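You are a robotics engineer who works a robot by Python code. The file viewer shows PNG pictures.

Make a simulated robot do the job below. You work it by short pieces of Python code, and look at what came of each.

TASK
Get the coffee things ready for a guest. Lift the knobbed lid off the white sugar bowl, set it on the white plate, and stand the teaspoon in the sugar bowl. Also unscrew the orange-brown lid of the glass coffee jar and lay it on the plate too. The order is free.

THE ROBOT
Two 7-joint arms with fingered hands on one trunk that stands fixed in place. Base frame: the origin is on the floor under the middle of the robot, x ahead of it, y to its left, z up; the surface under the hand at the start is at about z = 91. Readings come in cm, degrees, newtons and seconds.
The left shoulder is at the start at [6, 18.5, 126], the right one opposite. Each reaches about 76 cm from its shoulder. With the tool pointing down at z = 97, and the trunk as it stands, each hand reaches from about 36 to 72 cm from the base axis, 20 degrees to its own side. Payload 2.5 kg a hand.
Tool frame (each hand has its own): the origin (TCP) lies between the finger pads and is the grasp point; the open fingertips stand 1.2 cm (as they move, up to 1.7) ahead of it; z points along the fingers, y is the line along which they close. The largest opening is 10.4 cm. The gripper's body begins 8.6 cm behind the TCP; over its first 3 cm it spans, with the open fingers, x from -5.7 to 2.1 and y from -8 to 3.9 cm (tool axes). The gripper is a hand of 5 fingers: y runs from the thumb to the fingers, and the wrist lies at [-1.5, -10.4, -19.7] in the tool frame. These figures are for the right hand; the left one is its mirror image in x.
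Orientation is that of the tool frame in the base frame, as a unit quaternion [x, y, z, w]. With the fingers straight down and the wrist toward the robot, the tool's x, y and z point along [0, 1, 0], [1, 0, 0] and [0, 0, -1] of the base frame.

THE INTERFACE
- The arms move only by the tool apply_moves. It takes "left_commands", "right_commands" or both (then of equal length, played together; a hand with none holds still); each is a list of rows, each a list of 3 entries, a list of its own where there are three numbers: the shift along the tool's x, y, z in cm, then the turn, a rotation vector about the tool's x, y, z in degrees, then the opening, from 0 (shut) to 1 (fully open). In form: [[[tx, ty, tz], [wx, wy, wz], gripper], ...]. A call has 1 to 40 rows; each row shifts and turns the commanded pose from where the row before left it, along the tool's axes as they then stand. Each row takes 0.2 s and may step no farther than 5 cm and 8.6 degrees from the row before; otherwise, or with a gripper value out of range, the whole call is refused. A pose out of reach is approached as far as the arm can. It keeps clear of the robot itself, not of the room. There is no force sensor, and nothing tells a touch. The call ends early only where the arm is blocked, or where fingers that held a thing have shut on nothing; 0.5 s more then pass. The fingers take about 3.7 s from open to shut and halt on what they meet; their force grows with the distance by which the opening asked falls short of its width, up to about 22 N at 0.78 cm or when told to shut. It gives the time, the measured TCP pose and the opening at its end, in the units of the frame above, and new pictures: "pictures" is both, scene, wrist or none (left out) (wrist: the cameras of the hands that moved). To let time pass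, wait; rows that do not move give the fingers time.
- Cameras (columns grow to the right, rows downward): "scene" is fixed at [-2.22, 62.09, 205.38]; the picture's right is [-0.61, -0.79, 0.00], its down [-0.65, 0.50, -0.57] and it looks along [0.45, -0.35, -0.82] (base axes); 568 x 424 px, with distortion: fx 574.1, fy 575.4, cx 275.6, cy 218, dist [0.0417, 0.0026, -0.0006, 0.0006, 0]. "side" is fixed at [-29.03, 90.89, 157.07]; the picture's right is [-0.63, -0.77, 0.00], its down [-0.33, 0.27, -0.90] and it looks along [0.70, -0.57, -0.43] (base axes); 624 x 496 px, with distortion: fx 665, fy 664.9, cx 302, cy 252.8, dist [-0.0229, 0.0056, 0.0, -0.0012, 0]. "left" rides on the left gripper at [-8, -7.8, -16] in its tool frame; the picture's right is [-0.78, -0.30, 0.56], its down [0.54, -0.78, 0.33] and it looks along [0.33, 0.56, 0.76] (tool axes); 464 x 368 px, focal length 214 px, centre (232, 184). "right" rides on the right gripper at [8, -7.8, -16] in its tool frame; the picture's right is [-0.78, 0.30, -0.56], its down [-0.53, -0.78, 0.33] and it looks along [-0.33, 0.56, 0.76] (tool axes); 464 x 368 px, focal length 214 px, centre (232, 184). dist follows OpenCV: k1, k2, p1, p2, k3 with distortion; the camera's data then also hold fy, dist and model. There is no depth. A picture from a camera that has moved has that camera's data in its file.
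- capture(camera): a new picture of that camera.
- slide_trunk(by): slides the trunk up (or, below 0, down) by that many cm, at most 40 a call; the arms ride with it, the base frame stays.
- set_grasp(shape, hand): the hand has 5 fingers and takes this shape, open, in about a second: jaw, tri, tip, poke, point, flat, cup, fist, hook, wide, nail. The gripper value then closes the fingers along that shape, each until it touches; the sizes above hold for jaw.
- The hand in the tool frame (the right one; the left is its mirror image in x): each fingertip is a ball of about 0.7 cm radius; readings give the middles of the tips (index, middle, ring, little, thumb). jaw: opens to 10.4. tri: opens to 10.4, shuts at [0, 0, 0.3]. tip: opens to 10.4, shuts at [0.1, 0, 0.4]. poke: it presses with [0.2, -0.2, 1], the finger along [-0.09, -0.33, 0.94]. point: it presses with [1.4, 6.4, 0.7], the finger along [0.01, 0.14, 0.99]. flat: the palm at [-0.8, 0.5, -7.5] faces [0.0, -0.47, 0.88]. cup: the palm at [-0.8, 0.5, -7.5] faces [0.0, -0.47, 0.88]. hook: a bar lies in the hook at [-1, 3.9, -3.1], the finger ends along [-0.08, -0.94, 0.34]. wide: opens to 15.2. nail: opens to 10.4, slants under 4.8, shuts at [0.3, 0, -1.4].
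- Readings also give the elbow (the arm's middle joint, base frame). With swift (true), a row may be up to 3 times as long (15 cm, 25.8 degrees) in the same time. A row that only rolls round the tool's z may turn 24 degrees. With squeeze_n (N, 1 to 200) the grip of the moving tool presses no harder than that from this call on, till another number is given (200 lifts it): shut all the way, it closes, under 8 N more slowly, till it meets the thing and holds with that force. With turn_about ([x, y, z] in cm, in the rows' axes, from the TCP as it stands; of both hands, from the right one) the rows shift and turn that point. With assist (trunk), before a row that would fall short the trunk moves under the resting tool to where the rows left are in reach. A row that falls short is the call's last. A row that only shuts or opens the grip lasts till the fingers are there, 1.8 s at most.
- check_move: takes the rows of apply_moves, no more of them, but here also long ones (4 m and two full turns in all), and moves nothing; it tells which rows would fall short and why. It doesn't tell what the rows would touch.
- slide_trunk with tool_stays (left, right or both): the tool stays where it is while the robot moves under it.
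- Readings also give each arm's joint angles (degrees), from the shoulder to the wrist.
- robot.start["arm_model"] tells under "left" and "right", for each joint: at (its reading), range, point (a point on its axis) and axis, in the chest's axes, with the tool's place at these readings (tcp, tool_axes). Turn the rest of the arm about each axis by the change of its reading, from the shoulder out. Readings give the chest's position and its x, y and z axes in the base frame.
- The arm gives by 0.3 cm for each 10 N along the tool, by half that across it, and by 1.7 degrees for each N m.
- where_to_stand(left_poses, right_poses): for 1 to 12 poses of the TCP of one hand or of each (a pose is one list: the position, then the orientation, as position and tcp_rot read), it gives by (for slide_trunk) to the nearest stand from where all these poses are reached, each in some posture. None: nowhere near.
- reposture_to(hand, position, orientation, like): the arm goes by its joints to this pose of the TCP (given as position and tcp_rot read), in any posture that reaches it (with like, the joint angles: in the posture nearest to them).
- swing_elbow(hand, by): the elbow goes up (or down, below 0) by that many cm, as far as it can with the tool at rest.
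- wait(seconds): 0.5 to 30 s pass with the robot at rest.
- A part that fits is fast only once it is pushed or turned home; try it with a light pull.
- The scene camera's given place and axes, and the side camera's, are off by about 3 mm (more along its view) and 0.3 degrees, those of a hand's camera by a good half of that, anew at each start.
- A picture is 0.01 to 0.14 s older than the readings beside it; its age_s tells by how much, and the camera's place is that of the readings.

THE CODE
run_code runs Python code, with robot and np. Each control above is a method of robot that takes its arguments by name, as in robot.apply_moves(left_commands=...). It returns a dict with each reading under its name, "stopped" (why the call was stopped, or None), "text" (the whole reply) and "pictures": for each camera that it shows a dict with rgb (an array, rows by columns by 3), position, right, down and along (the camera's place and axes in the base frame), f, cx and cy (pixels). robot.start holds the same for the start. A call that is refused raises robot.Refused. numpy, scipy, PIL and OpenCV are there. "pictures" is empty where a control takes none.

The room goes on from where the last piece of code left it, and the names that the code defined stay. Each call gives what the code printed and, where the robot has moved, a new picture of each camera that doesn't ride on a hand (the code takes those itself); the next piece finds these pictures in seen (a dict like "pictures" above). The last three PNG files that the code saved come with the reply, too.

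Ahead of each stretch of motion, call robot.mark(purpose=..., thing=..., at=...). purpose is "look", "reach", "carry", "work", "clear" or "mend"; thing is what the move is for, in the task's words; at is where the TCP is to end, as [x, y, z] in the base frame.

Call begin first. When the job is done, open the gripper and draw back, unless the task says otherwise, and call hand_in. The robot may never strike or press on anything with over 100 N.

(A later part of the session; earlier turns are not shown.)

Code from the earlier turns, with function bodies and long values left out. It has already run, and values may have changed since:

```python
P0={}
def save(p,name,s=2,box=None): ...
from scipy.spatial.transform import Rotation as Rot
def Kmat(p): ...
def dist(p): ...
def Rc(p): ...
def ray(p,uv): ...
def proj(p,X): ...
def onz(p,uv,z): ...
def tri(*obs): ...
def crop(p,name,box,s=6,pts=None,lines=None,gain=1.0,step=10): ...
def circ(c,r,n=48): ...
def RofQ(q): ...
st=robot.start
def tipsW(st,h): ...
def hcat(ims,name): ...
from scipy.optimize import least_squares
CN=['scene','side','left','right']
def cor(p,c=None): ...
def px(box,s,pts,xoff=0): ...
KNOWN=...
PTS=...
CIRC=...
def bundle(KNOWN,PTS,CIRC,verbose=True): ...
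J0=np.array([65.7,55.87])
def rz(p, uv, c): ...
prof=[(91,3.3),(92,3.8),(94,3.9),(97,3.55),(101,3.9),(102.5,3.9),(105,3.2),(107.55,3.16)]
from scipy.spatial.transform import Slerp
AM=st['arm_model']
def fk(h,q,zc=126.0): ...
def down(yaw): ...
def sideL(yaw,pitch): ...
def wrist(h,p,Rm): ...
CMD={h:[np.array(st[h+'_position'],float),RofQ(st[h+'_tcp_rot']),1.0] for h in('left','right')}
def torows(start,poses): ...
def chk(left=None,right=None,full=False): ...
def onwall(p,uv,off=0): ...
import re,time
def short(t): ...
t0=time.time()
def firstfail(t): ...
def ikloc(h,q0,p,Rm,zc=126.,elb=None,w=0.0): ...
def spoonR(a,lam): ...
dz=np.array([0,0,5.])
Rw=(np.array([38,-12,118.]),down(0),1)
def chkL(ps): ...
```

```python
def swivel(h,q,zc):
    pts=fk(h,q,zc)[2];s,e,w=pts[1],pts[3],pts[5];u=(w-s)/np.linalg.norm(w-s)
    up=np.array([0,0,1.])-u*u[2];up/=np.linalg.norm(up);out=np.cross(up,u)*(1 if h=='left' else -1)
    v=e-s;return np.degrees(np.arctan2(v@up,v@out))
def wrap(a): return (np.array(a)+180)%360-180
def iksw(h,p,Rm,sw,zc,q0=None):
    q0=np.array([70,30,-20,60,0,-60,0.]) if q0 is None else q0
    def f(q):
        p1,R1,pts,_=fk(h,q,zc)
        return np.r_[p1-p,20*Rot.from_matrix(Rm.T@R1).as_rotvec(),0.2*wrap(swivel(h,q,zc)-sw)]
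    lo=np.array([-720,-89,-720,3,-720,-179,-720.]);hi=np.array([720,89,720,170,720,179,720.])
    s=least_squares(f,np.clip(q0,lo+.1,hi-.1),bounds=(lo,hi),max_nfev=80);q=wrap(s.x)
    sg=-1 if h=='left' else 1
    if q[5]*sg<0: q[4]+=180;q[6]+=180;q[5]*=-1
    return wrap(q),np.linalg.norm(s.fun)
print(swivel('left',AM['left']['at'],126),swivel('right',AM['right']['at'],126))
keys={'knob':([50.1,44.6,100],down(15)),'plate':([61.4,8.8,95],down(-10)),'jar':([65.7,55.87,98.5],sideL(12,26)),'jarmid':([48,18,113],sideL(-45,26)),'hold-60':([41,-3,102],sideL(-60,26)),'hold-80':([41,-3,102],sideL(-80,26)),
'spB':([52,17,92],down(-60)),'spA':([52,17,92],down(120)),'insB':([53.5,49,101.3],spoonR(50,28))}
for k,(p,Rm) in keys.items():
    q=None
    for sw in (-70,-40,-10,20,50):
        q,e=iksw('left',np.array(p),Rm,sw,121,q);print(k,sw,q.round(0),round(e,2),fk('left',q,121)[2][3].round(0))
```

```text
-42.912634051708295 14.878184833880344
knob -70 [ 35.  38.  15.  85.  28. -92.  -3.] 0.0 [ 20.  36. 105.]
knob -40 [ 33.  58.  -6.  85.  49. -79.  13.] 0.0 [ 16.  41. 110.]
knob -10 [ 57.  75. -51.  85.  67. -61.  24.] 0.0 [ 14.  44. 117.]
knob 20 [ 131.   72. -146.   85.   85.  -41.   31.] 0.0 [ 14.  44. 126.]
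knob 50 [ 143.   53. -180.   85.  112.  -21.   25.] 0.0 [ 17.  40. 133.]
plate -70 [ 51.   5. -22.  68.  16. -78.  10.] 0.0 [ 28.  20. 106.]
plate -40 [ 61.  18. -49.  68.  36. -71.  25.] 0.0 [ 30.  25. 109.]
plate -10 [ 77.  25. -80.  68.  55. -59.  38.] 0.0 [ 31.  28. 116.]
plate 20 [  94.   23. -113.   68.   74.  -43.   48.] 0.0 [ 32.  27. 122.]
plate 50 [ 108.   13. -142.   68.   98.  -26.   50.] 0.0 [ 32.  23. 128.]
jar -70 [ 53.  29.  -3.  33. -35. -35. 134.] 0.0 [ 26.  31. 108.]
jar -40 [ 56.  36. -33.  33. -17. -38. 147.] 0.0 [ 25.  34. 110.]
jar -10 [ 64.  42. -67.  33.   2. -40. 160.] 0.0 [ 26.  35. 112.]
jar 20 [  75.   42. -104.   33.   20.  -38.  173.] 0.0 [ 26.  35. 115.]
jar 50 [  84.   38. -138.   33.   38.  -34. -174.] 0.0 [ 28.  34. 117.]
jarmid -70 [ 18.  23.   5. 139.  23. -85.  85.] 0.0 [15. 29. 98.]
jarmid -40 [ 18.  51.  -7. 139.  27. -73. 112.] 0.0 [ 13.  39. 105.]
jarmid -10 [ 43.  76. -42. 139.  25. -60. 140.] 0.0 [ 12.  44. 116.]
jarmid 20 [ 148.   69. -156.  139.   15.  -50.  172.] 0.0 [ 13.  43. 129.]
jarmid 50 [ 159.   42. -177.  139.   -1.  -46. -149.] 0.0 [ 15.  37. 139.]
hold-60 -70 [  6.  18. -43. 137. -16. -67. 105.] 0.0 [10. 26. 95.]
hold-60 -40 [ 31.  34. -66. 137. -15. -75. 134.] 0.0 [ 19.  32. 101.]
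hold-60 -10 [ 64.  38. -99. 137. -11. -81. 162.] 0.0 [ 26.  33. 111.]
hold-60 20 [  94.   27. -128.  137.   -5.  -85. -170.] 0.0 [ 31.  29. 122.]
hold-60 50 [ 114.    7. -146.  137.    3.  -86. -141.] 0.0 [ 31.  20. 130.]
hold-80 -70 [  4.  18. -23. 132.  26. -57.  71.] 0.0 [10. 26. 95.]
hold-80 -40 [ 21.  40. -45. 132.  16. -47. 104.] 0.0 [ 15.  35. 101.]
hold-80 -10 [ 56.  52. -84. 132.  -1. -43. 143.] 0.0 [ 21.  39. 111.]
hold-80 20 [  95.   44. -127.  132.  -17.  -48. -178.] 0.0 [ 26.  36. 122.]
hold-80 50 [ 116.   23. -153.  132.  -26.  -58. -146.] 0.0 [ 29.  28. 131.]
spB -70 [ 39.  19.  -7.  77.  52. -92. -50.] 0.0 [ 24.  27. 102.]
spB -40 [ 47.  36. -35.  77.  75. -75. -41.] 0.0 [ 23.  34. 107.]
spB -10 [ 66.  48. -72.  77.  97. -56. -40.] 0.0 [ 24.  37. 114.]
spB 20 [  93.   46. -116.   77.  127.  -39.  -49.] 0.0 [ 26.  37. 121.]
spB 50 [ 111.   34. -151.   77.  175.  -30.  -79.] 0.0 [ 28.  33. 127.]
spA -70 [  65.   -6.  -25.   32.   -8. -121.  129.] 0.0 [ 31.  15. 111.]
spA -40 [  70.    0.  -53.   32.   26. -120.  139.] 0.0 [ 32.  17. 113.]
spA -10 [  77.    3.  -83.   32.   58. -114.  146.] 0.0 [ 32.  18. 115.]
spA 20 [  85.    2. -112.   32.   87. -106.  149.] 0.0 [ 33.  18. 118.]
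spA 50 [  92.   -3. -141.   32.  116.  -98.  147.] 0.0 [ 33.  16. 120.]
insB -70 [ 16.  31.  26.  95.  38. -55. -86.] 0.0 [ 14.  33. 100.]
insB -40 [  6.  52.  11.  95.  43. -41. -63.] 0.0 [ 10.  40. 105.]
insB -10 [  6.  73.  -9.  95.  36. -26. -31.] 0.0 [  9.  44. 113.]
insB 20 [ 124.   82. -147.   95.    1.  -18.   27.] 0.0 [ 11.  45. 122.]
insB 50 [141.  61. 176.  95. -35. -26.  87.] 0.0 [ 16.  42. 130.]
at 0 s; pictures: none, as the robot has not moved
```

```python
def seq(y0,y1):
    return [([50.1,44.6,107],down(y0),.4),([50.1,44.6,100],down(y0),.4),([50.1,44.6,108],down(y0),.4),([61.4,8.8,106],down(y1),.4),([61.4,8.8,95],down(y1),.4),([60,10,108],down(y1),.4),
 ([55,35,112],sideL(5,60),1),([58,53,106],sideL(12,30),1),([65.7,55.87,98.5],sideL(12,26),1),([62,52,112],sideL(5,26),1),([50,22,113],sideL(-45,26),1),([41,-3,102],sideL(-75,26),1)]
for d in (0,5):
  dz=np.array([0,0,d*1.])
  for y0,y1 in [(0,0),(15,-10),(30,0),(40,20)]:
    print(d,y0,y1,chkL(seq(y0,y1)))
    print('   spoon',chkL(seq(y0,y1)[:6]+[([52,17,100],down(-60),.3),([52,17,92],down(-60),.3),([52,17,110],down(-60),.3),([52,33,116],spoonR(40,60),.3),([53.5,49,112],spoonR(50,28),.3),([53.5,49,101.3],spoonR(50,28),.3)]))
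```

```text
0 0 0 ok
   spoon ok
0 15 -10 left hand would fall short: row 9 (row 9: the arm is stretched; short by 0.5 cm and 0.0 degrees; another posture of the arm reaches the last pose; with assist the robot looks for a place from which the rows are in reach)
   spoon ok
0 30 0 ok
   spoon ok
0 40 20 ok
   spoon ok
5 0 0 left hand would fall short: row 4, 5, 6, 7, 8, 9, 10, 12 (row 4: joint 1, 2 at its end (1 is at the shoulder); short by 6.4 cm and 0.0 degrees; another posture of the arm reaches the last pose; with assist the robot looks for a place from which the rows are in reach)
   spoon left hand would fall short: row 4, 5, 6, 7, 8 (row 4: joint 1, 2 at its end (1 is at the shoulder); short by 6.4 cm and 0.0 degrees; another posture of the arm reaches the last pose; with assist the robot looks for a place from which the rows are in reach)
5 15 -10 left hand would fall short: row 4, 5, 6, 7, 8, 9, 10, 12 (row 4: joint 1, 2 at its end (1 is at the shoulder); short by 5.8 cm and 4.0 degrees; another posture of the arm reaches the last pose; with assist the robot looks for a place from which the rows are in reach)
   spoon left hand would fall short: row 4, 5, 6, 7, 8 (row 4: joint 1, 2 at its end (1 is at the shoulder); short by 5.8 cm and 4.0 degrees; another posture of the arm reaches the last pose; with assist the robot looks for a place from which the rows are in reach)
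5 30 0 left hand would fall short: row 4, 5, 6, 7, 8, 9, 10, 12 (row 4: joint 1, 2 at its end (1 is at the shoulder); short by 7.1 cm and 6.0 degrees; another posture of the arm reaches the last pose; with assist the robot looks for a place from which the rows are in reach)
   spoon left hand would fall short: row 4, 5, 6, 7, 8 (row 4: joint 1, 2 at its end (1 is at the shoulder); short by 7.1 cm and 6.0 degrees; another posture of the arm reaches the last pose; with assist the robot looks for a place from which the rows are in reach)
5 40 20 left hand would fall short: row 4, 5, 6, 7, 8, 9, 10, 12 (row 4: joint 1, 2 at its end (1 is at the shoulder); short by 10.1 cm and 5.0 degrees; another posture of the arm reaches the last pose; with assist the robot looks for a place from which the rows are in reach)
   spoon left hand would fall short: row 4, 5, 6, 7, 8 (row 4: joint 1, 2 at its end (1 is at the shoulder); short by 10.1 cm and 5.0 degrees; another posture of the arm reaches the last pose; with assist the robot looks for a place from which the rows are in reach)
at 0 s; pictures: scene, side
```

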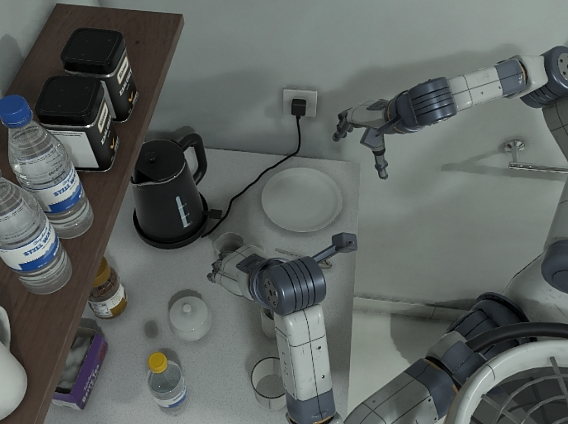

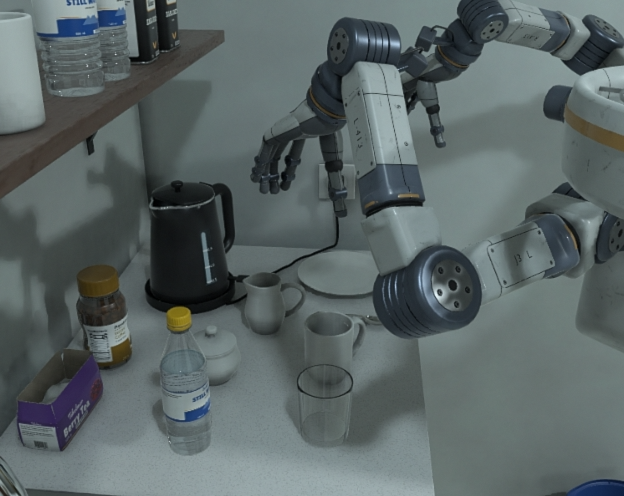

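```python
from scipy.interpolate import PchipInterpolator, CubicSpline
from scipy.spatial.transform import RotationSpline
def dense(start,wps,v,w,N=400):
    P=np.array([start[0]]+[a[0] for a in wps],float);Rs=Rot.from_matrix([start[1]]+[a[1] for a in wps]);G=np.array([start[2]]+[a[2] for a in wps],float)
    dp=np.linalg.norm(np.diff(P,axis=0),axis=1);da=np.degrees((Rs[:-1].inv()*Rs[1:]).magnitude())
    s=np.r_[0,np.cumsum(np.maximum(np.maximum(dp/v,da/w),0.05))];u=np.linspace(0,s[-1],N)
    Pd=PchipInterpolator(s,P)(u);Rd=(RotationSpline(s,Rs) if len(s)>2 else Slerp(s,Rs))(u);Gd=np.interp(u,s,G)
    c=np.r_[0,np.cumsum(np.maximum(np.maximum(np.linalg.norm(np.diff(Pd,axis=0),axis=1)/v,np.degrees((Rd[:-1].inv()*Rd[1:]).magnitude())/w),1e-6))]
    return c,Pd,Rd,Gd
def profile(n,ri,ro):
    k=np.arange(n);return np.minimum(1,np.minimum((k+1)/(ri+1),(n-k)/(ro+1)))
def nrows(T,ri,ro):
    n=1
    while profile(n,ri,ro).sum()<T:n+=1
    return n
def plan(left=None,right=None,v=4.0,w=8.2,ri=2,ro=3,nmin=1):
    Dn={h:dense(CMD[h],wp,v,w) for h,wp in(('left',left),('right',right)) if wp}
    n=max([nmin]+[nrows(d[0][-1],ri,ro) for d in Dn.values()]);pr=np.cumsum(profile(n,ri,ro));pr/=pr[-1];out={}
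    for h,(c,Pd,Rd,Gd) in Dn.items():
        t=np.minimum(pr*c[-1],c[-1]);Rs=Slerp(c,Rd)(t).as_matrix()
        out[h]=[(np.array([np.interp(ti,c,Pd[:,j]) for j in range(3)]),Rs[i],float(np.interp(ti,c,Gd))) for i,ti in enumerate(t)]
    return out
LAST=dict(st)
def report(r,hs=('left','right')):
    LAST.update({k:v for k,v in r.items() if k not in('pictures','text')})
    print('t',r.get('clock'),'stopped:',r['stopped'],'chest',r.get('chest position'))
    for h in hs:
        p=np.array(LAST[h+'_position']);Rm=RofQ(LAST[h+'_tcp_rot'])
        print(h,p,'err',(p-CMD[h][0]).round(2),'rot',np.degrees(Rot.from_matrix(Rm@CMD[h][1].T).as_rotvec()).round(2),'w',LAST[h+'_grip_width'],'\n  q',LAST[h+'_joint angles'],'elbow',LAST[h+'_elbow'],'\n  tips',LAST[h+'_fingertips'])
def run(pl,check=True,**kw):
    cm={h+'_commands':torows(CMD[h],ps) for h,ps in pl.items()}
    if check:
        t=robot.check_move(**cm)['text']
        if not t.startswith('every'): print('NOT RUN:',t);return None
    r=robot.apply_moves(**cm,**kw)
    for h,ps in pl.items(): CMD[h]=[np.array(ps[-1][0],float),ps[-1][1],ps[-1][2]]
    print('rows',len(ps));report(r,list(pl))
    if r['stopped']: print(r['text'])
    return r
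def grip(h,g,n=1,**kw): return run({h:[(CMD[h][0],CMD[h][1],g)]*n},check=False,**kw)
def cap(c):
    p=robot.capture(camera=c)['pictures'][c];p['name']=c;q=cor(p);q['raw']=p;return q
KN=np.array([50.09,44.6,100.0]);Rk=down(25);pk=KN-Rk[:,0]*0.22
pl=plan(left=[([38,40.3,113.5],down(10),.75),([*pk[:2],104.5],Rk,.4)],right=[([38,-8,120],down(-85),1)])
print(len(pl['left']))
print(short(chk(left=pl['left']+seq(25,-5)[1:],right=pl['right']+[pl['right'][-1]]*11)))
robot.mark(purpose='reach',thing='knobbed lid of the sugar bowl',at=[float(pk[0]),float(pk[1]),100.2])
r=run(pl)
L1=cap('left')
crop(L1,'a.png',(130,90,380,330),4,pts=np.r_[[KN],tipsW(LAST,'left')],lines=[circ([50.07,44.63,97.55],4)],gain=1.4,step=20)
save(L1,'b.png')
```

```text
13
left hand would fall short: row 16, 17, 18, 19, 20, 21, 22, 23, 24 (row 16: joint 1, 2 at its end (1 is at the shoulder); short by 8.4 cm and 7.0 degrees; another posture of the arm reaches the last pose; with assist the robot looks for a place from which the rows are in reach)
rows 13
t 3.1 stopped: None chest [-0.04, 0.03, 126.0]
left [ 50.21  44.6  104.49] err [ 0.03  0.2  -0.01] rot [ 0.22  0.13 -0.09] w 4.11 
  q [-43.1, 116.3, 20.3, 87.2, 80.9, -38.3, 51.5] elbow [15.98, 42.43, 134.08] 
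  tips [[-0.64, 2.68, 0.43], [1.1, 2.68, 0.42], [2.78, 2.96, -0.01], [4.24, 3.15, -1.15], [0.0, -3.0, 0.26]]
right [ 38.07  -8.04 119.96] err [ 0.07 -0.04 -0.04] rot [-0.12  0.22  0.04] w 10.37 
  q [138.0, 8.3, -117.5, 94.9, -58.9, 107.1, -28.0] elbow [24.81, -20.79, 145.25] 
  tips [[0.63, 5.81, 0.27], [-1.12, 5.88, 0.43], [-2.83, 5.83, -0.03], [-4.3, 5.63, -1.89], [0.02, -5.94, 0.21]]
at 3 s; pictures: scene, side, a.png, b.png
```

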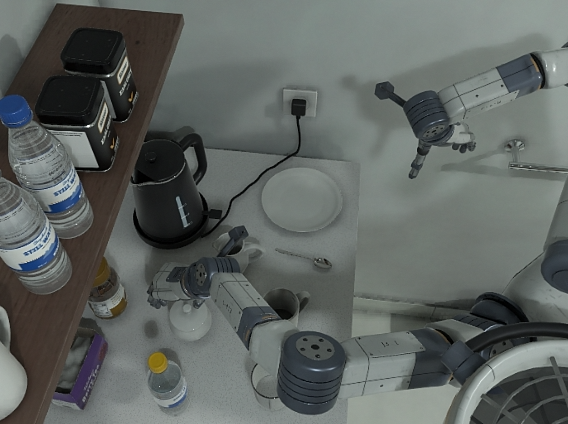

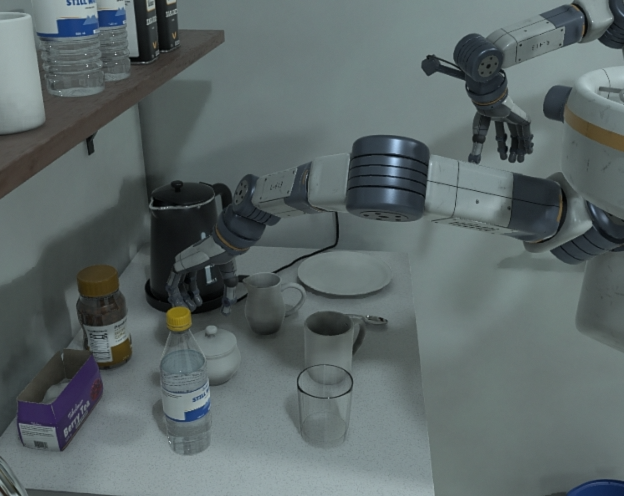

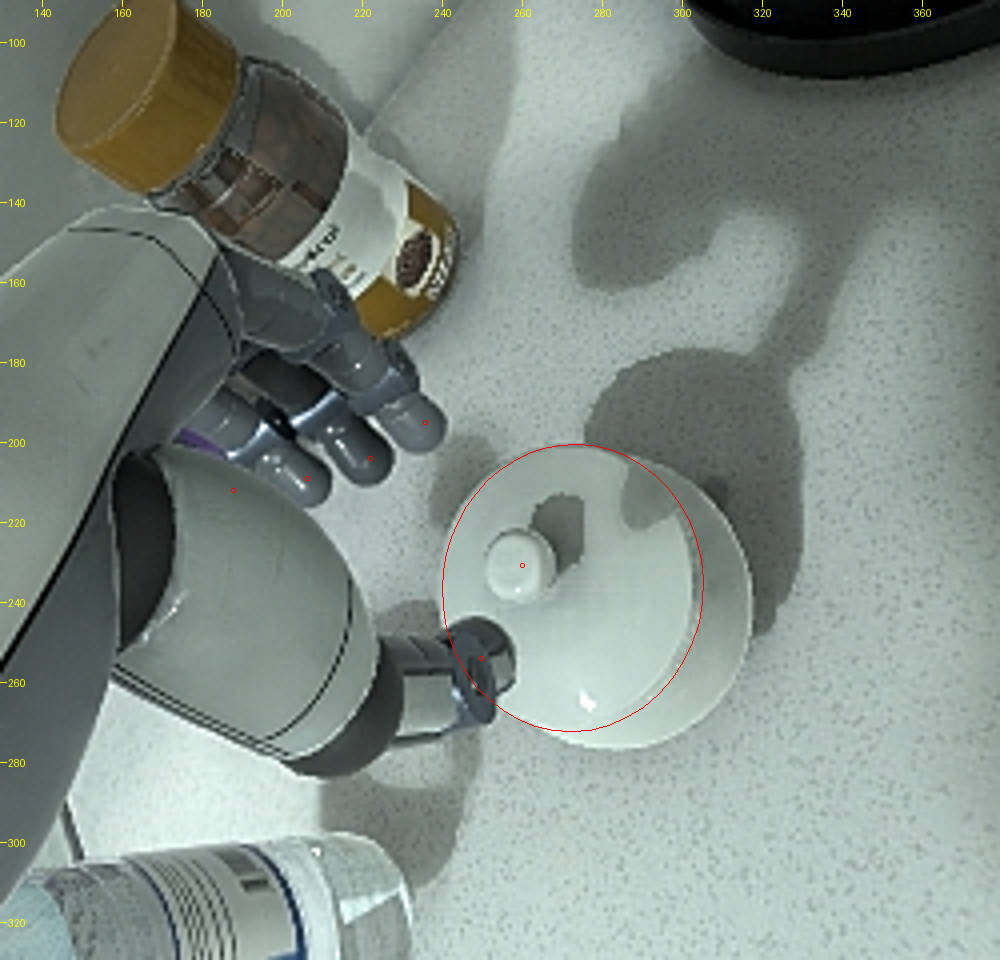

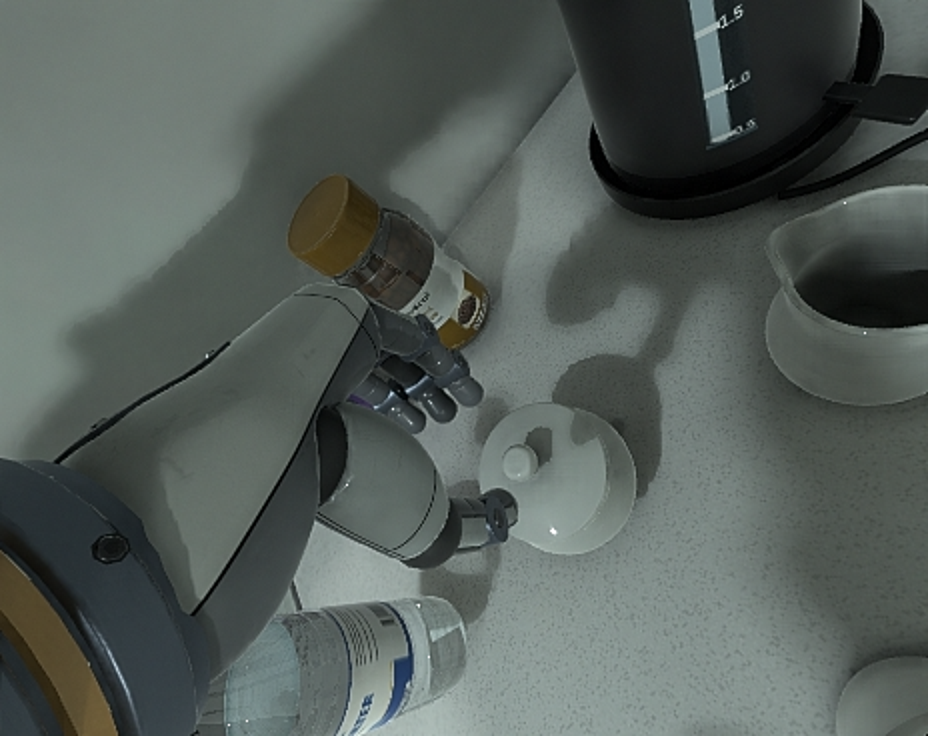

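```python
dz=np.zeros(3)
def withstart(h,s,fn):
    old=CMD[h];CMD[h]=[np.array(s[0],float),s[1],s[2]]
    try: return fn()
    finally: CMD[h]=old
g0=([*pk[:2],100.2],Rk,.4)
tail=[([61.4,8.8,95],down(-5),.4),([58,20,112],sideL(0,70),1),([58,53,106],sideL(10,30),1),([65.7,55.87,100.5],sideL(10,26),1)]
t0=time.time();res=[]
for via,yw in [((46,34,107),0),((43,35,107),0),((40,35,107),0),((37,35,107),0),((43,30,107),-15),((40,30,107),-15),((37,30,107),-15),((40,38,106),10),((36,38,106),10),((40,25,106),-30),((36,25,106),-30),((40,33,110),0),((36,33,110),0)]:
    pl=withstart('left',g0,lambda:plan(left=[([49.5,44,105],Rk,.4),(via,down(yw),.4),([61.4,8.8,99],down(-5),.4)]))
    f=firstfail(chk(left=[g0]+pl['left']+tail));print(via,yw,len(pl['left']),f)
print(time.time()-t0)
```

```text
(46, 34, 107) 0 15 (13, 'joint 1, 2 at its end (1 is at the shoulder)', '2.8', '1.0')
(43, 35, 107) 0 16 (14, 'joint 1, 2 at its end (1 is at the shoulder)', '2.8', '1.0')
(40, 35, 107) 0 17 (15, 'joint 1, 2 at its end (1 is at the shoulder)', '2.9', '0.0')
(37, 35, 107) 0 18 None
(43, 30, 107) -15 17 (15, 'joint 1, 2 at its end (1 is at the shoulder)', '2.6', '2.0')
(40, 30, 107) -15 17 (15, 'joint 1, 2 at its end (1 is at the shoulder)', '2.5', '2.0')
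(37, 30, 107) -15 18 (16, 'joint 1, 2 at its end (1 is at the shoulder)', '3.0', '1.0')
(40, 38, 106) 10 17 (15, 'joint 1, 2 at its end (1 is at the shoulder)', '3.2', '0.0')
(36, 38, 106) 10 18 None
(40, 25, 106) -30 18 (16, 'joint 1, 2 at its end (1 is at the shoulder)', '2.6', '3.0')
(36, 25, 106) -30 19 (17, 'joint 1, 2 at its end (1 is at the shoulder)', '3.0', '3.0')
(40, 33, 110) 0 17 (15, 'joint 1, 2 at its end (1 is at the shoulder)', '2.7', '0.0')
(36, 33, 110) 0 19 (17, 'joint 1, 2 at its end (1 is at the shoulder)', '3.1', '0.0')
6.880542039871216
at 3 s; pictures: scene, side
```

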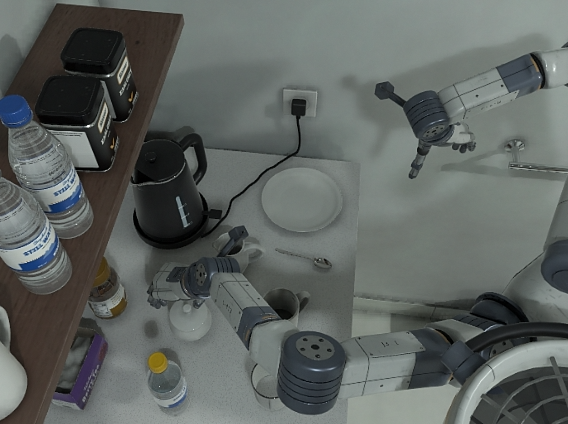

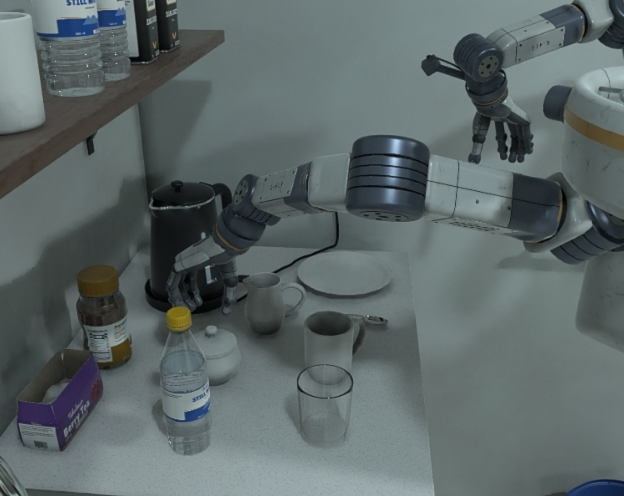

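```python
l1=L1['raw'];bx=(130,90)
PTS['knob'].append((l1,px(bx,4,[(519.5,565.5)])[0]))
CIRC['slid']=([50.07,44.6,97.6,3.95],CIRC['slid'][1]+[(l1,px(bx,4,[(441,570),(468,493),(520,452),(575,445),(660,490),(692,580),(680,650),(635,705)]))])
CIRC['jlidtop'][1].append((l1,px(bx,4,[(55,112),(72,57),(105,17),(177,20),(163,70),(120,122),(70,142)])))
CIRC['jlidbot'][1].append((l1,px(bx,4,[(241,80),(232,118),(200,163),(160,190)])))
bundle(KNOWN,PTS,CIRC)
Sc,Dc,Lc,Rr=[cor(P0[k]) for k in CN];L1=cor(l1)
D1=cap('side')
kl=[circ([50.09,44.6,z],r) for z,r in [(100,.9),(98.9,.55),(97.65,3.93)]]
hcat([crop(D1,None,(185,290,245,365),10,gain=1.8,lines=kl,pts=tipsW(LAST,'left')),crop(Dc,None,(185,310,245,365),10,gain=1.8)],'a.png')
ls=[circ([*J0,z],r) for z,r in prof]
crop(L1,'b.png',(130,75,270,195),6,lines=ls,gain=1.5)
```

```text
scene [ 0.15 -0.24 -0.35 -0.29  0.11 -0.1 ]
side [ 0.15  0.15  0.53  0.03 -0.   -0.07]
left [ 0.01  0.16  0.16  0.14  0.1  -0.07]
right [-0.    0.04  0.04  0.12  0.01  0.03]
knob [ 50.02  44.66 100.11] [[0.3, 0.2], [0.1, 0.1], [-0.1, -0.1], [-0.1, -0.2]]
spoonend [54.67 18.64 91.18] [[-0.1, 0.2], [0.1, -0.3], [-0.0, -0.0]]
spoontip [42.5  11.62 92.74] [[0.3, -0.4], [-0.1, 0.4], [0.0, -0.1]]
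label [61.93 56.86 95.86] [[0.1, 0.0], [-0.1, -0.0]]
boxc [57.28 61.66 99.28] [[-0.0, -0.0], [0.1, 0.0]]
plate [61.38  5.09 92.98  9.97] [0.3, 0.53, 0.17, 0.38]
glass [ 28.14  39.74 100.34   3.91] [0.29, 0.32, 0.33]
mug [ 38.88  29.54 100.68   3.93] [0.4, 0.41]
slid [50.01 44.78 97.71  3.96] [0.32, 0.52, 0.83, 0.49]
jlidtop [ 65.69  55.9  107.69   3.09] [0.36, 0.39, 0.63]
jlidbot [ 65.71  55.9  105.     3.24] [0.35, 0.17, 0.43]
at 3 s; pictures: a.png, b.png
```

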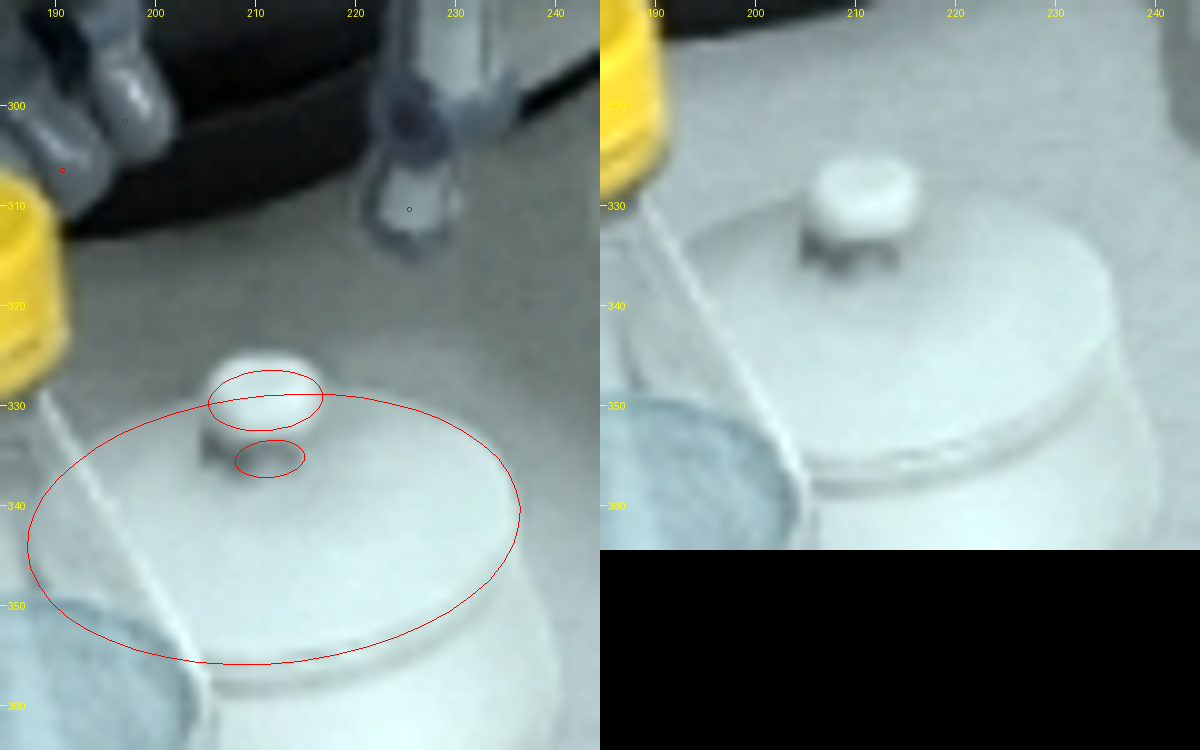

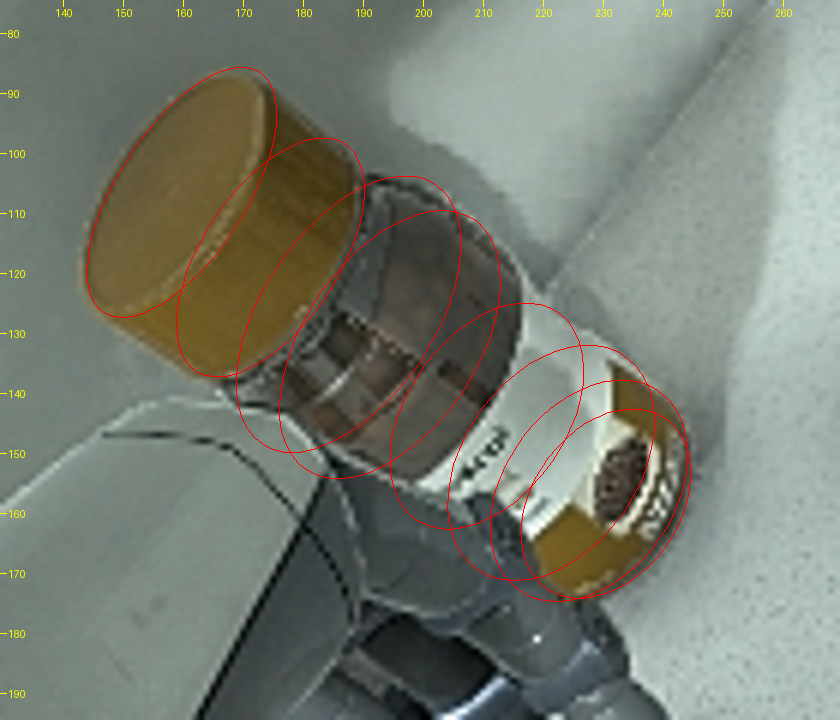

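```python
pg=np.array([CMD['left'][0][0]-0.09,CMD['left'][0][1]-0.08,100.22])
robot.mark(purpose='reach',thing='knobbed lid of the sugar bowl',at=pg.round(2).tolist())
pl=plan(left=[(pg,Rk,.33)],v=1.8,ri=1,ro=2)
pl['left']+=[(pg,Rk,0.0)]
r=run(pl,squeeze_n=10)
L2=cap('left');D2=cap('side')
hcat([crop(L2,None,(170,150,340,300),4,gain=1.4,pts=tipsW(LAST,'left')),crop(D2,None,(175,300,250,390),7,gain=1.8,pts=tipsW(LAST,'left'))],'a.png')
```

```text
rows 5
t 6.0 stopped: None chest [-0.04, 0.03, 126.0]
left [ 50.09  44.41 100.25] err [-0.    0.09  0.03] rot [ 0.22  0.13 -0.09] w 1.05 
  q [-50.9, 117.3, 20.1, 86.4, 74.7, -31.9, 59.1] elbow [17.7, 42.0, 132.8] 
  tips [[-0.62, 1.31, 0.39], [1.07, 1.14, 0.4], [2.75, 0.57, 0.05], [4.28, 0.7, -1.17], [-0.05, -1.48, 0.33]]
at 6 s; pictures: scene, side, a.png
```

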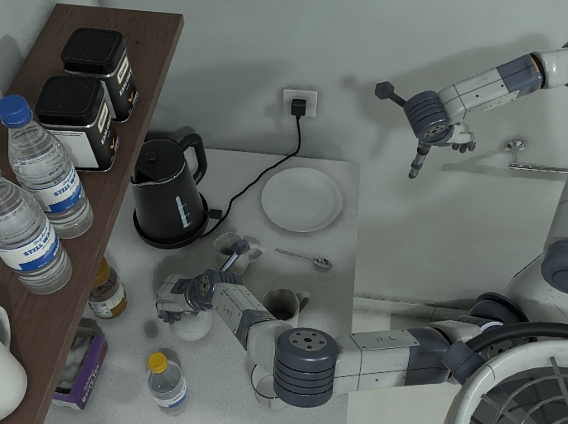

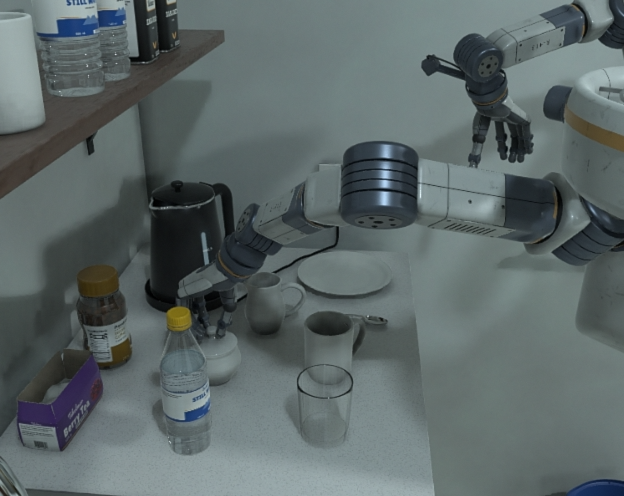

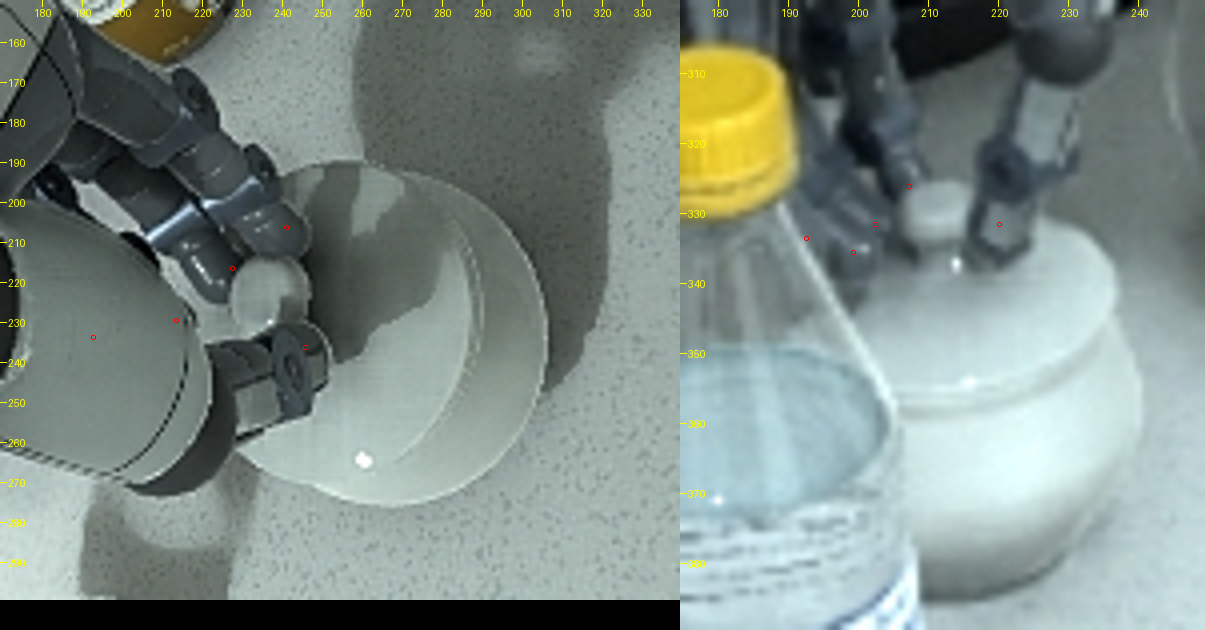

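```python
robot.mark(purpose='carry',thing='knobbed lid of the sugar bowl',at=[61.4,8.7,95])
pl=plan(left=[(pg+[0,0,2.0],Rk,0),(pg+[-0.6,-0.4,5.0],Rk,0)],v=2.0,ri=2,ro=1)
r=run(pl)
L3=cap('left');D3=cap('side')
hcat([crop(L3,None,(170,150,340,300),4,gain=1.4,pts=tipsW(LAST,'left')),crop(D3,None,(170,280,250,390),8,gain=1.8,pts=tipsW(LAST,'left'))],'a.png')
for via,yw in [((38,36,106.5),0),((37,35,107),0),((36,37,106.7),5),((35,37,106.7),0),((37,37,106.7),0)]:
    pl=plan(left=[(via,down(yw),0),([55,15,104],down(-4),0),([61.4,8.7,98.5],down(-5),0)])
    print(via,yw,len(pl['left']),firstfail(chk(left=pl['left']+tail)))
```

```text
rows 5
t 7.5 stopped: None chest [-0.03, 0.03, 126.0]
left [ 49.55  44.11 105.21] err [ 0.06  0.19 -0.01] rot [ 0.22  0.13 -0.09] w 0.92 
  q [-39.5, 114.9, 19.0, 90.0, 79.3, -40.4, 52.3] elbow [15.14, 42.7, 133.87] 
  tips [[-0.79, 1.33, 0.55], [1.07, 1.14, 0.4], [2.75, 0.57, 0.05], [4.28, 0.7, -1.17], [-0.05, -1.48, 0.33]]
(38, 36, 106.5) 0 16 (13, 'joint 1, 2 at its end (1 is at the shoulder)', '3.3', '0.0')
(37, 35, 107) 0 17 None
(36, 37, 106.7) 5 17 (14, 'joint 1, 2 at its end (1 is at the shoulder)', '3.1', '0.0')
(35, 37, 106.7) 0 17 None
(37, 37, 106.7) 0 17 (14, 'joint 1, 2 at its end (1 is at the shoulder)', '3.3', '0.0')
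at 7 s; pictures: scene, side, a.png
```

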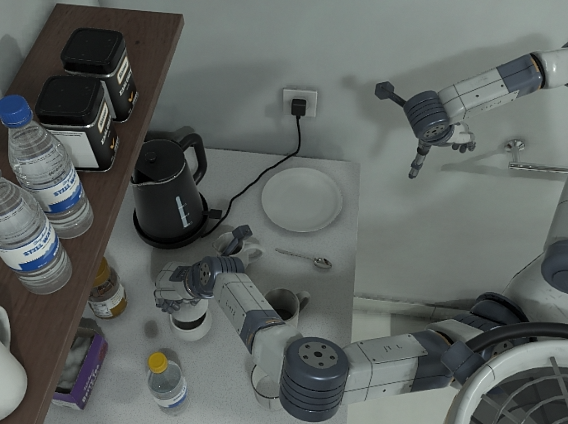

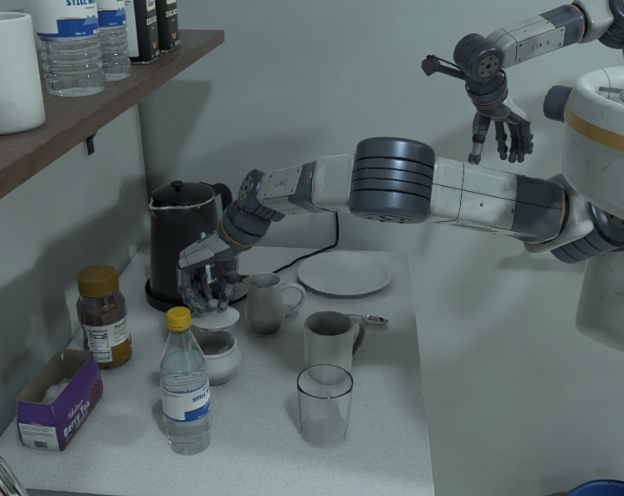

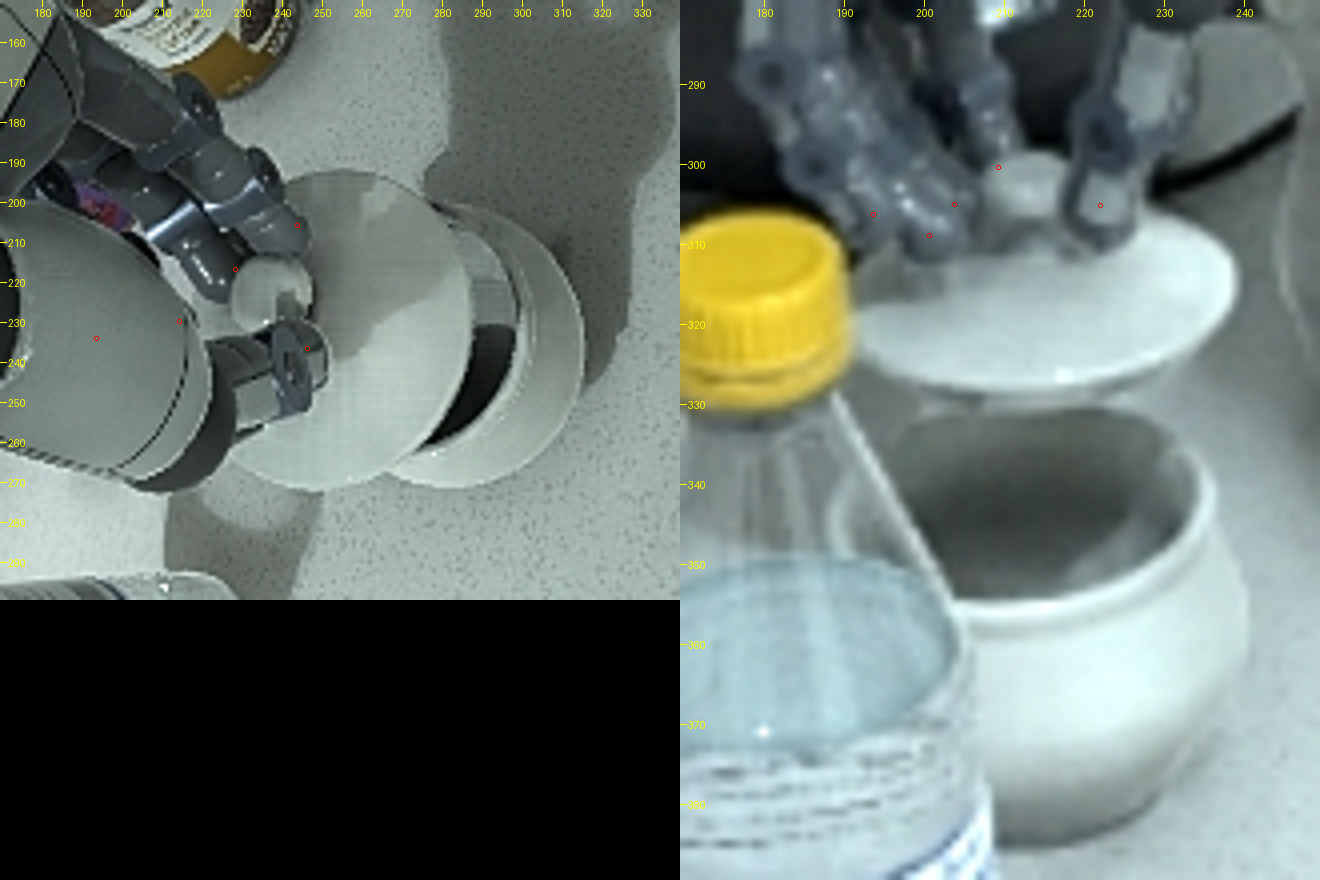

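```python
for x in (33,34.5,36):
  for y in (33.5,35.5,37.5):
    via=(x,y,106.3)
    pl=plan(left=[(via,down(0),0),([52,17,105.5],down(-4),0),([61.4,8.7,98.5],down(-5),0)])
    print(via,len(pl['left']),firstfail(chk(left=pl['left']+tail)))
```

```text
(33, 33.5, 106.3) 18 (15, 'joint 1, 2 at its end (1 is at the shoulder)', '3.0', '0.0')
(33, 35.5, 106.3) 18 None
(33, 37.5, 106.3) 18 (15, 'joint 1, 2 at its end (1 is at the shoulder)', '2.9', '0.0')
(34.5, 33.5, 106.3) 18 (15, 'joint 1, 2 at its end (1 is at the shoulder)', '3.3', '0.0')
(34.5, 35.5, 106.3) 18 (15, 'joint 1, 2 at its end (1 is at the shoulder)', '3.2', '0.0')
(34.5, 37.5, 106.3) 18 None
(36, 33.5, 106.3) 17 (14, 'joint 1, 2 at its end (1 is at the shoulder)', '3.2', '0.0')
(36, 35.5, 106.3) 17 (14, 'joint 1, 2 at its end (1 is at the shoulder)', '3.2', '0.0')
(36, 37.5, 106.3) 17 None
at 7 s; pictures: scene, side
```

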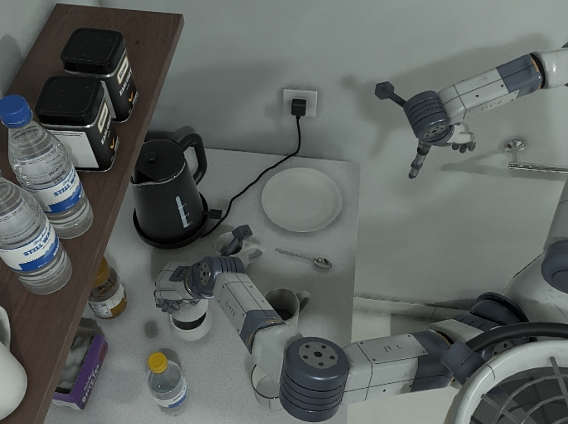

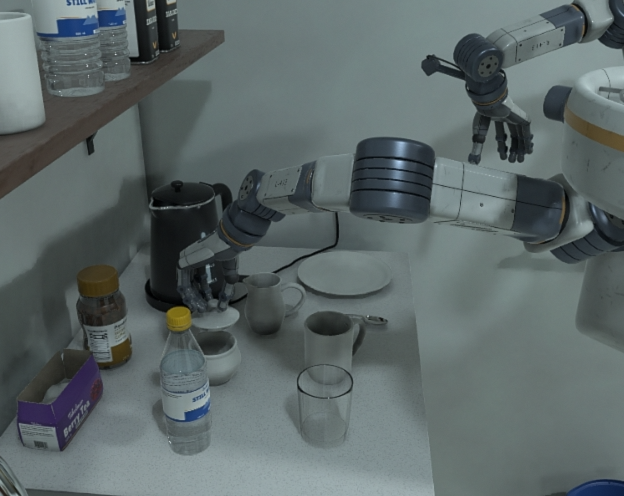

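```python
q0=np.array(LAST['left_joint angles']);print(fk('left',q0)[0])
def simj(h,q0,q1,zc=126,n=9):
    for t in np.linspace(0,1,n):
        p,Rm,pts,_=fk(h,q0+(q1-q0)*t,zc);print('   ',p.round(1),'tilt',round(np.degrees(np.arccos(-Rm[2,2]))),'yaw',round(np.degrees(np.arctan2(Rm[1,1],Rm[0,1]))),'wrist',pts[5].round(0),'elb',pts[3].round(0))
for tgt,yw in [([58,14,107],-5),([52,20,108],0)]:
  for sw in (-20,10,30):
    q1,e=iksw('left',np.array(tgt,float),down(yw),sw,126);print(tgt,sw,q1.round(0),round(e,2));simj('left',q0,q1)
```

```text
[ 49.49709986  44.12549279 105.22640192]
[58, 14, 107] -20 [ 75.  36. -65.  85.  52. -75.  40.] 0.0
    [ 49.5  44.1 105.2] tilt 0 yaw 25 wrist [ 39.  41. 125.] elb [ 15.  43. 134.]
    [ 45.7  49.9 105. ] tilt 1 yaw 33 wrist [ 36.  46. 125.] elb [ 11.  44. 132.]
    [ 43.   51.7 102.3] tilt 5 yaw 38 wrist [ 34.  48. 122.] elb [  8.  45. 128.]
    [42.6 49.6 98.6] tilt 10 yaw 39 wrist [ 34.  48. 119.] elb [  8.  45. 123.]
    [44.6 44.4 95.8] tilt 15 yaw 35 wrist [ 36.  45. 116.] elb [ 10.  44. 119.]
    [48.3 37.1 95.1] tilt 18 yaw 27 wrist [ 40.  40. 116.] elb [ 14.  43. 117.]
    [52.3 28.9 97. ] tilt 17 yaw 16 wrist [ 44.  33. 117.] elb [ 19.  40. 116.]
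    [ 55.7  21.  101.2] tilt 11 yaw 5 wrist [ 47.  25. 121.] elb [ 24.  37. 117.]
code20:5: RuntimeWarning: invalid value encountered in arccos
  p,Rm,pts,_=fk(h,q0+(q1-q0)*t,zc);print('   ',p.round(1),'tilt',round(np.degrees(np.arccos(-Rm[2,2]))),'yaw',round(np.degrees(np.arctan2(Rm[1,1],Rm[0,1]))),'wrist',pts[5].round(0),'elb',pts[3].round(0))
Traceback (most recent call last):
  File "code20", line 8, in <module>
    q1,e=iksw('left',np.array(tgt,float),down(yw),sw,126);print(tgt,sw,q1.round(0),round(e,2));simj('left',q0,q1)
                                                                                               ~~~~^^^^^^^^^^^^^^
  File "code20", line 5, in simj
    p,Rm,pts,_=fk(h,q0+(q1-q0)*t,zc);print('   ',p.round(1),'tilt',round(np.degrees(np.arccos(-Rm[2,2]))),'yaw',round(np.degrees(np.arctan2(Rm[1,1],Rm[0,1]))),'wrist',pts[5].round(0),'elb',pts[3].round(0))
                                                                   ~~~~~^^^^^^^^^^^^^^^^^^^^^^^^^^^^^^^^^
ValueError: cannot convert float NaN to integer
at 7 s; pictures: none, as the robot has not moved
```

```python
def jac(h,q,zc):
    p,Rm,pts,ax=fk(h,q,zc);return p,Rm,np.vstack([np.cross(ax,p-pts).T/100,ax.T*0.3])
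def track(h,q,poses,zc=126,k=0.0,sub=3,mode='mid',lam=1e-4):
    q=np.array(q,float);lo,hi=np.array(AM[h]['range']).T;out=[]
    for p1,R1,*_ in poses:
        for it in range(sub):
            p,Rm,J=jac(h,q,zc)
            e=np.r_[(np.array(p1)-p)/100,0.3*Rot.from_matrix(R1@Rm.T).as_rotvec()]/(sub-it)
            Ji=J.T@np.linalg.inv(J@J.T+lam*np.eye(6));dq=np.degrees(Ji@e)
            n=np.linalg.svd(J)[2][-1]
            ref={'mid':(lo+hi)/2,'home':np.array(AM[h]['at'])}[mode]
            dq+=n*(n@(ref-q))*k/sub
            q=np.clip(q+dq,lo,hi)
        out.append(q.copy())
    return np.array(out)
s0={h:(st[h+'_position'],RofQ(st[h+'_tcp_rot']),1) for h in('left','right')}
pl0=withstart('left',s0['left'],lambda:withstart('right',s0['right'],lambda:plan(left=[([38,40.3,113.5],down(10),.75),([*pk[:2],104.5],Rk,.4)],right=[([38,-8,120],down(-85),1)])))
print('real L [-43.1, 116.3, 20.3, 87.2, 80.9, -38.3, 51.5] R [138.0, 8.3, -117.5, 94.9, -58.9, 107.1, -28.0]')
for mode,k in [('mid',0),('mid',.02),('mid',.05),('mid',.15),('mid',.5),('home',.1),('home',.5)]:
    print(mode,k,[track(h,AM[h]['at'],pl0[h],k=k,mode=mode)[-1].round(0) for h in('left','right')])
```

```text
real L [-43.1, 116.3, 20.3, 87.2, 80.9, -38.3, 51.5] R [138.0, 8.3, -117.5, 94.9, -58.9, 107.1, -28.0]
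mid 0 [array([-43., 116.,  20.,  87.,  81., -38.,  52.]), array([ 129.,   12., -106.,   95.,  -66.,  115.,  -22.])]
mid 0.02 [array([ 36.,  63., -18.,  87.,  47., -77.,  30.]), array([ 128.,   12., -105.,   95.,  -66.,  115.,  -22.])]
mid 0.05 [array([ 34.,  58., -11.,  87.,  43., -80.,  27.]), array([ 128.,   12., -105.,   95.,  -67.,  115.,  -22.])]
mid 0.15 [array([ 33.,  54.,  -5.,  87.,  39., -83.,  23.]), array([ 126.,   13., -103.,   95.,  -68.,  115.,  -21.])]
mid 0.5 [array([ 33.,  56.,  -8.,  87.,  41., -82.,  25.]), array([122.,  13., -98.,  95., -71., 115., -20.])]
home 0.1 [array([-47., 112.,  29.,  87.,  77., -43.,  51.]), array([ 129.,   12., -106.,   95.,  -66.,  115.,  -22.])]
home 0.5 [array([-54., 109.,  40.,  87.,  74., -47.,  49.]), array([ 129.,   12., -106.,   95.,  -66.,  115.,  -22.])]
at 7 s; pictures: none, as the robot has not moved
```

```python
_FK={}
for h in AM:
    m=AM[h];A=np.array(m['axis']);A/=np.linalg.norm(A,axis=1)[:,None]
    Ks=np.array([[[0,-a[2],a[1]],[a[2],0,-a[0]],[-a[1],a[0],0]] for a in A])
    _FK[h]=(np.array(m['point']),A,Ks,Ks@Ks,np.array(m['at']),np.array(m['tcp']),Rot.from_matrix(np.array(m['tool_axes']).T).as_matrix())
def fk(h,q,zc=126.0):
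    Pp,A,K,K2,at,tcp,TA=_FK[h];th=np.radians(np.asarray(q)-at)
    Rs=np.eye(3)+np.sin(th)[:,None,None]*K+(1-np.cos(th))[:,None,None]*K2
    Rm=np.eye(3);t=np.array([0,0,zc*1.]);pts=np.empty((7,3));axs=np.empty((7,3))
    for i in range(7):
        pts[i]=Rm@Pp[i]+t;axs[i]=Rm@A[i];Rm=Rm@Rs[i];t=pts[i]-Rm@Pp[i]
    return Rm@tcp+t,Rm@TA,pts,axs
def track(h,q,poses,zc=126,sub=3,lam=1e-4):
    q=np.array(q,float);lo,hi=np.array(AM[h]['range']).T;out=[];err=0
    for p1,R1,*_ in poses:
        for it in range(sub):
            p,Rm,J=jac(h,q,zc);E=R1@Rm.T
            e=np.r_[(np.array(p1)-p)/100,0.15*np.array([E[2,1]-E[1,2],E[0,2]-E[2,0],E[1,0]-E[0,1]])]/(sub-it)
            q=np.clip(q+np.degrees(J.T@np.linalg.solve(J@J.T+lam*np.eye(6),e)),lo,hi)
        out.append(q.copy())
    return np.array(out)
t0=time.time();good=[]
for yw in (-30,-15,0,15,30):
  for x in (36,38,40,42,44):
    row=[]
    for y in (30,33,36,39,42):
        pl=plan(left=[((x,y,106),down(yw),0),([52,17,105.3],down(-4),0),([61.4,8.7,98.5],down(-5),0)])
        Q=track('left',q0,pl['left']);row.append(int(Q[-1,0]))
    print(yw,x,row)
print(time.time()-t0)
```

```text
-30 36 [-66, 58, 58, 60, 57]
-30 38 [59, 58, 59, 58, -66]
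-30 40 [56, -66, -66, -66, -66]
-30 42 [-66, -66, -66, -66, -66]
-30 44 [-66, -66, -66, -66, -66]
-15 36 [-66, 55, 57, -66, -66]
-15 38 [60, -66, 58, 58, 58]
-15 40 [58, -66, 58, -66, -66]
-15 42 [-66, -66, -66, -66, -66]
-15 44 [-66, -66, -66, -66, -66]
0 36 [56, -66, 57, -66, -66]
0 38 [-66, -66, 57, 56, -66]
0 40 [58, 59, -66, 57, 58]
0 42 [-66, -66, -66, 58, 58]
0 44 [-66, -66, -66, -66, -66]
15 36 [-66, 58, 58, 56, 56]
15 38 [-66, -66, -66, 56, 56]
15 40 [-66, -66, -66, 57, 57]
15 42 [-66, -66, -66, 58, 56]
15 44 [-66, -66, -66, -66, -66]
30 36 [59, 58, -66, 58, 58]
30 38 [-66, 59, 57, 58, 58]
30 40 [-66, -66, 58, 58, -66]
30 42 [-66, -66, -66, -66, 58]
30 44 [-66, -66, -66, -66, -66]
1.0211937427520752
at 7 s; pictures: none, as the robot has not moved
```

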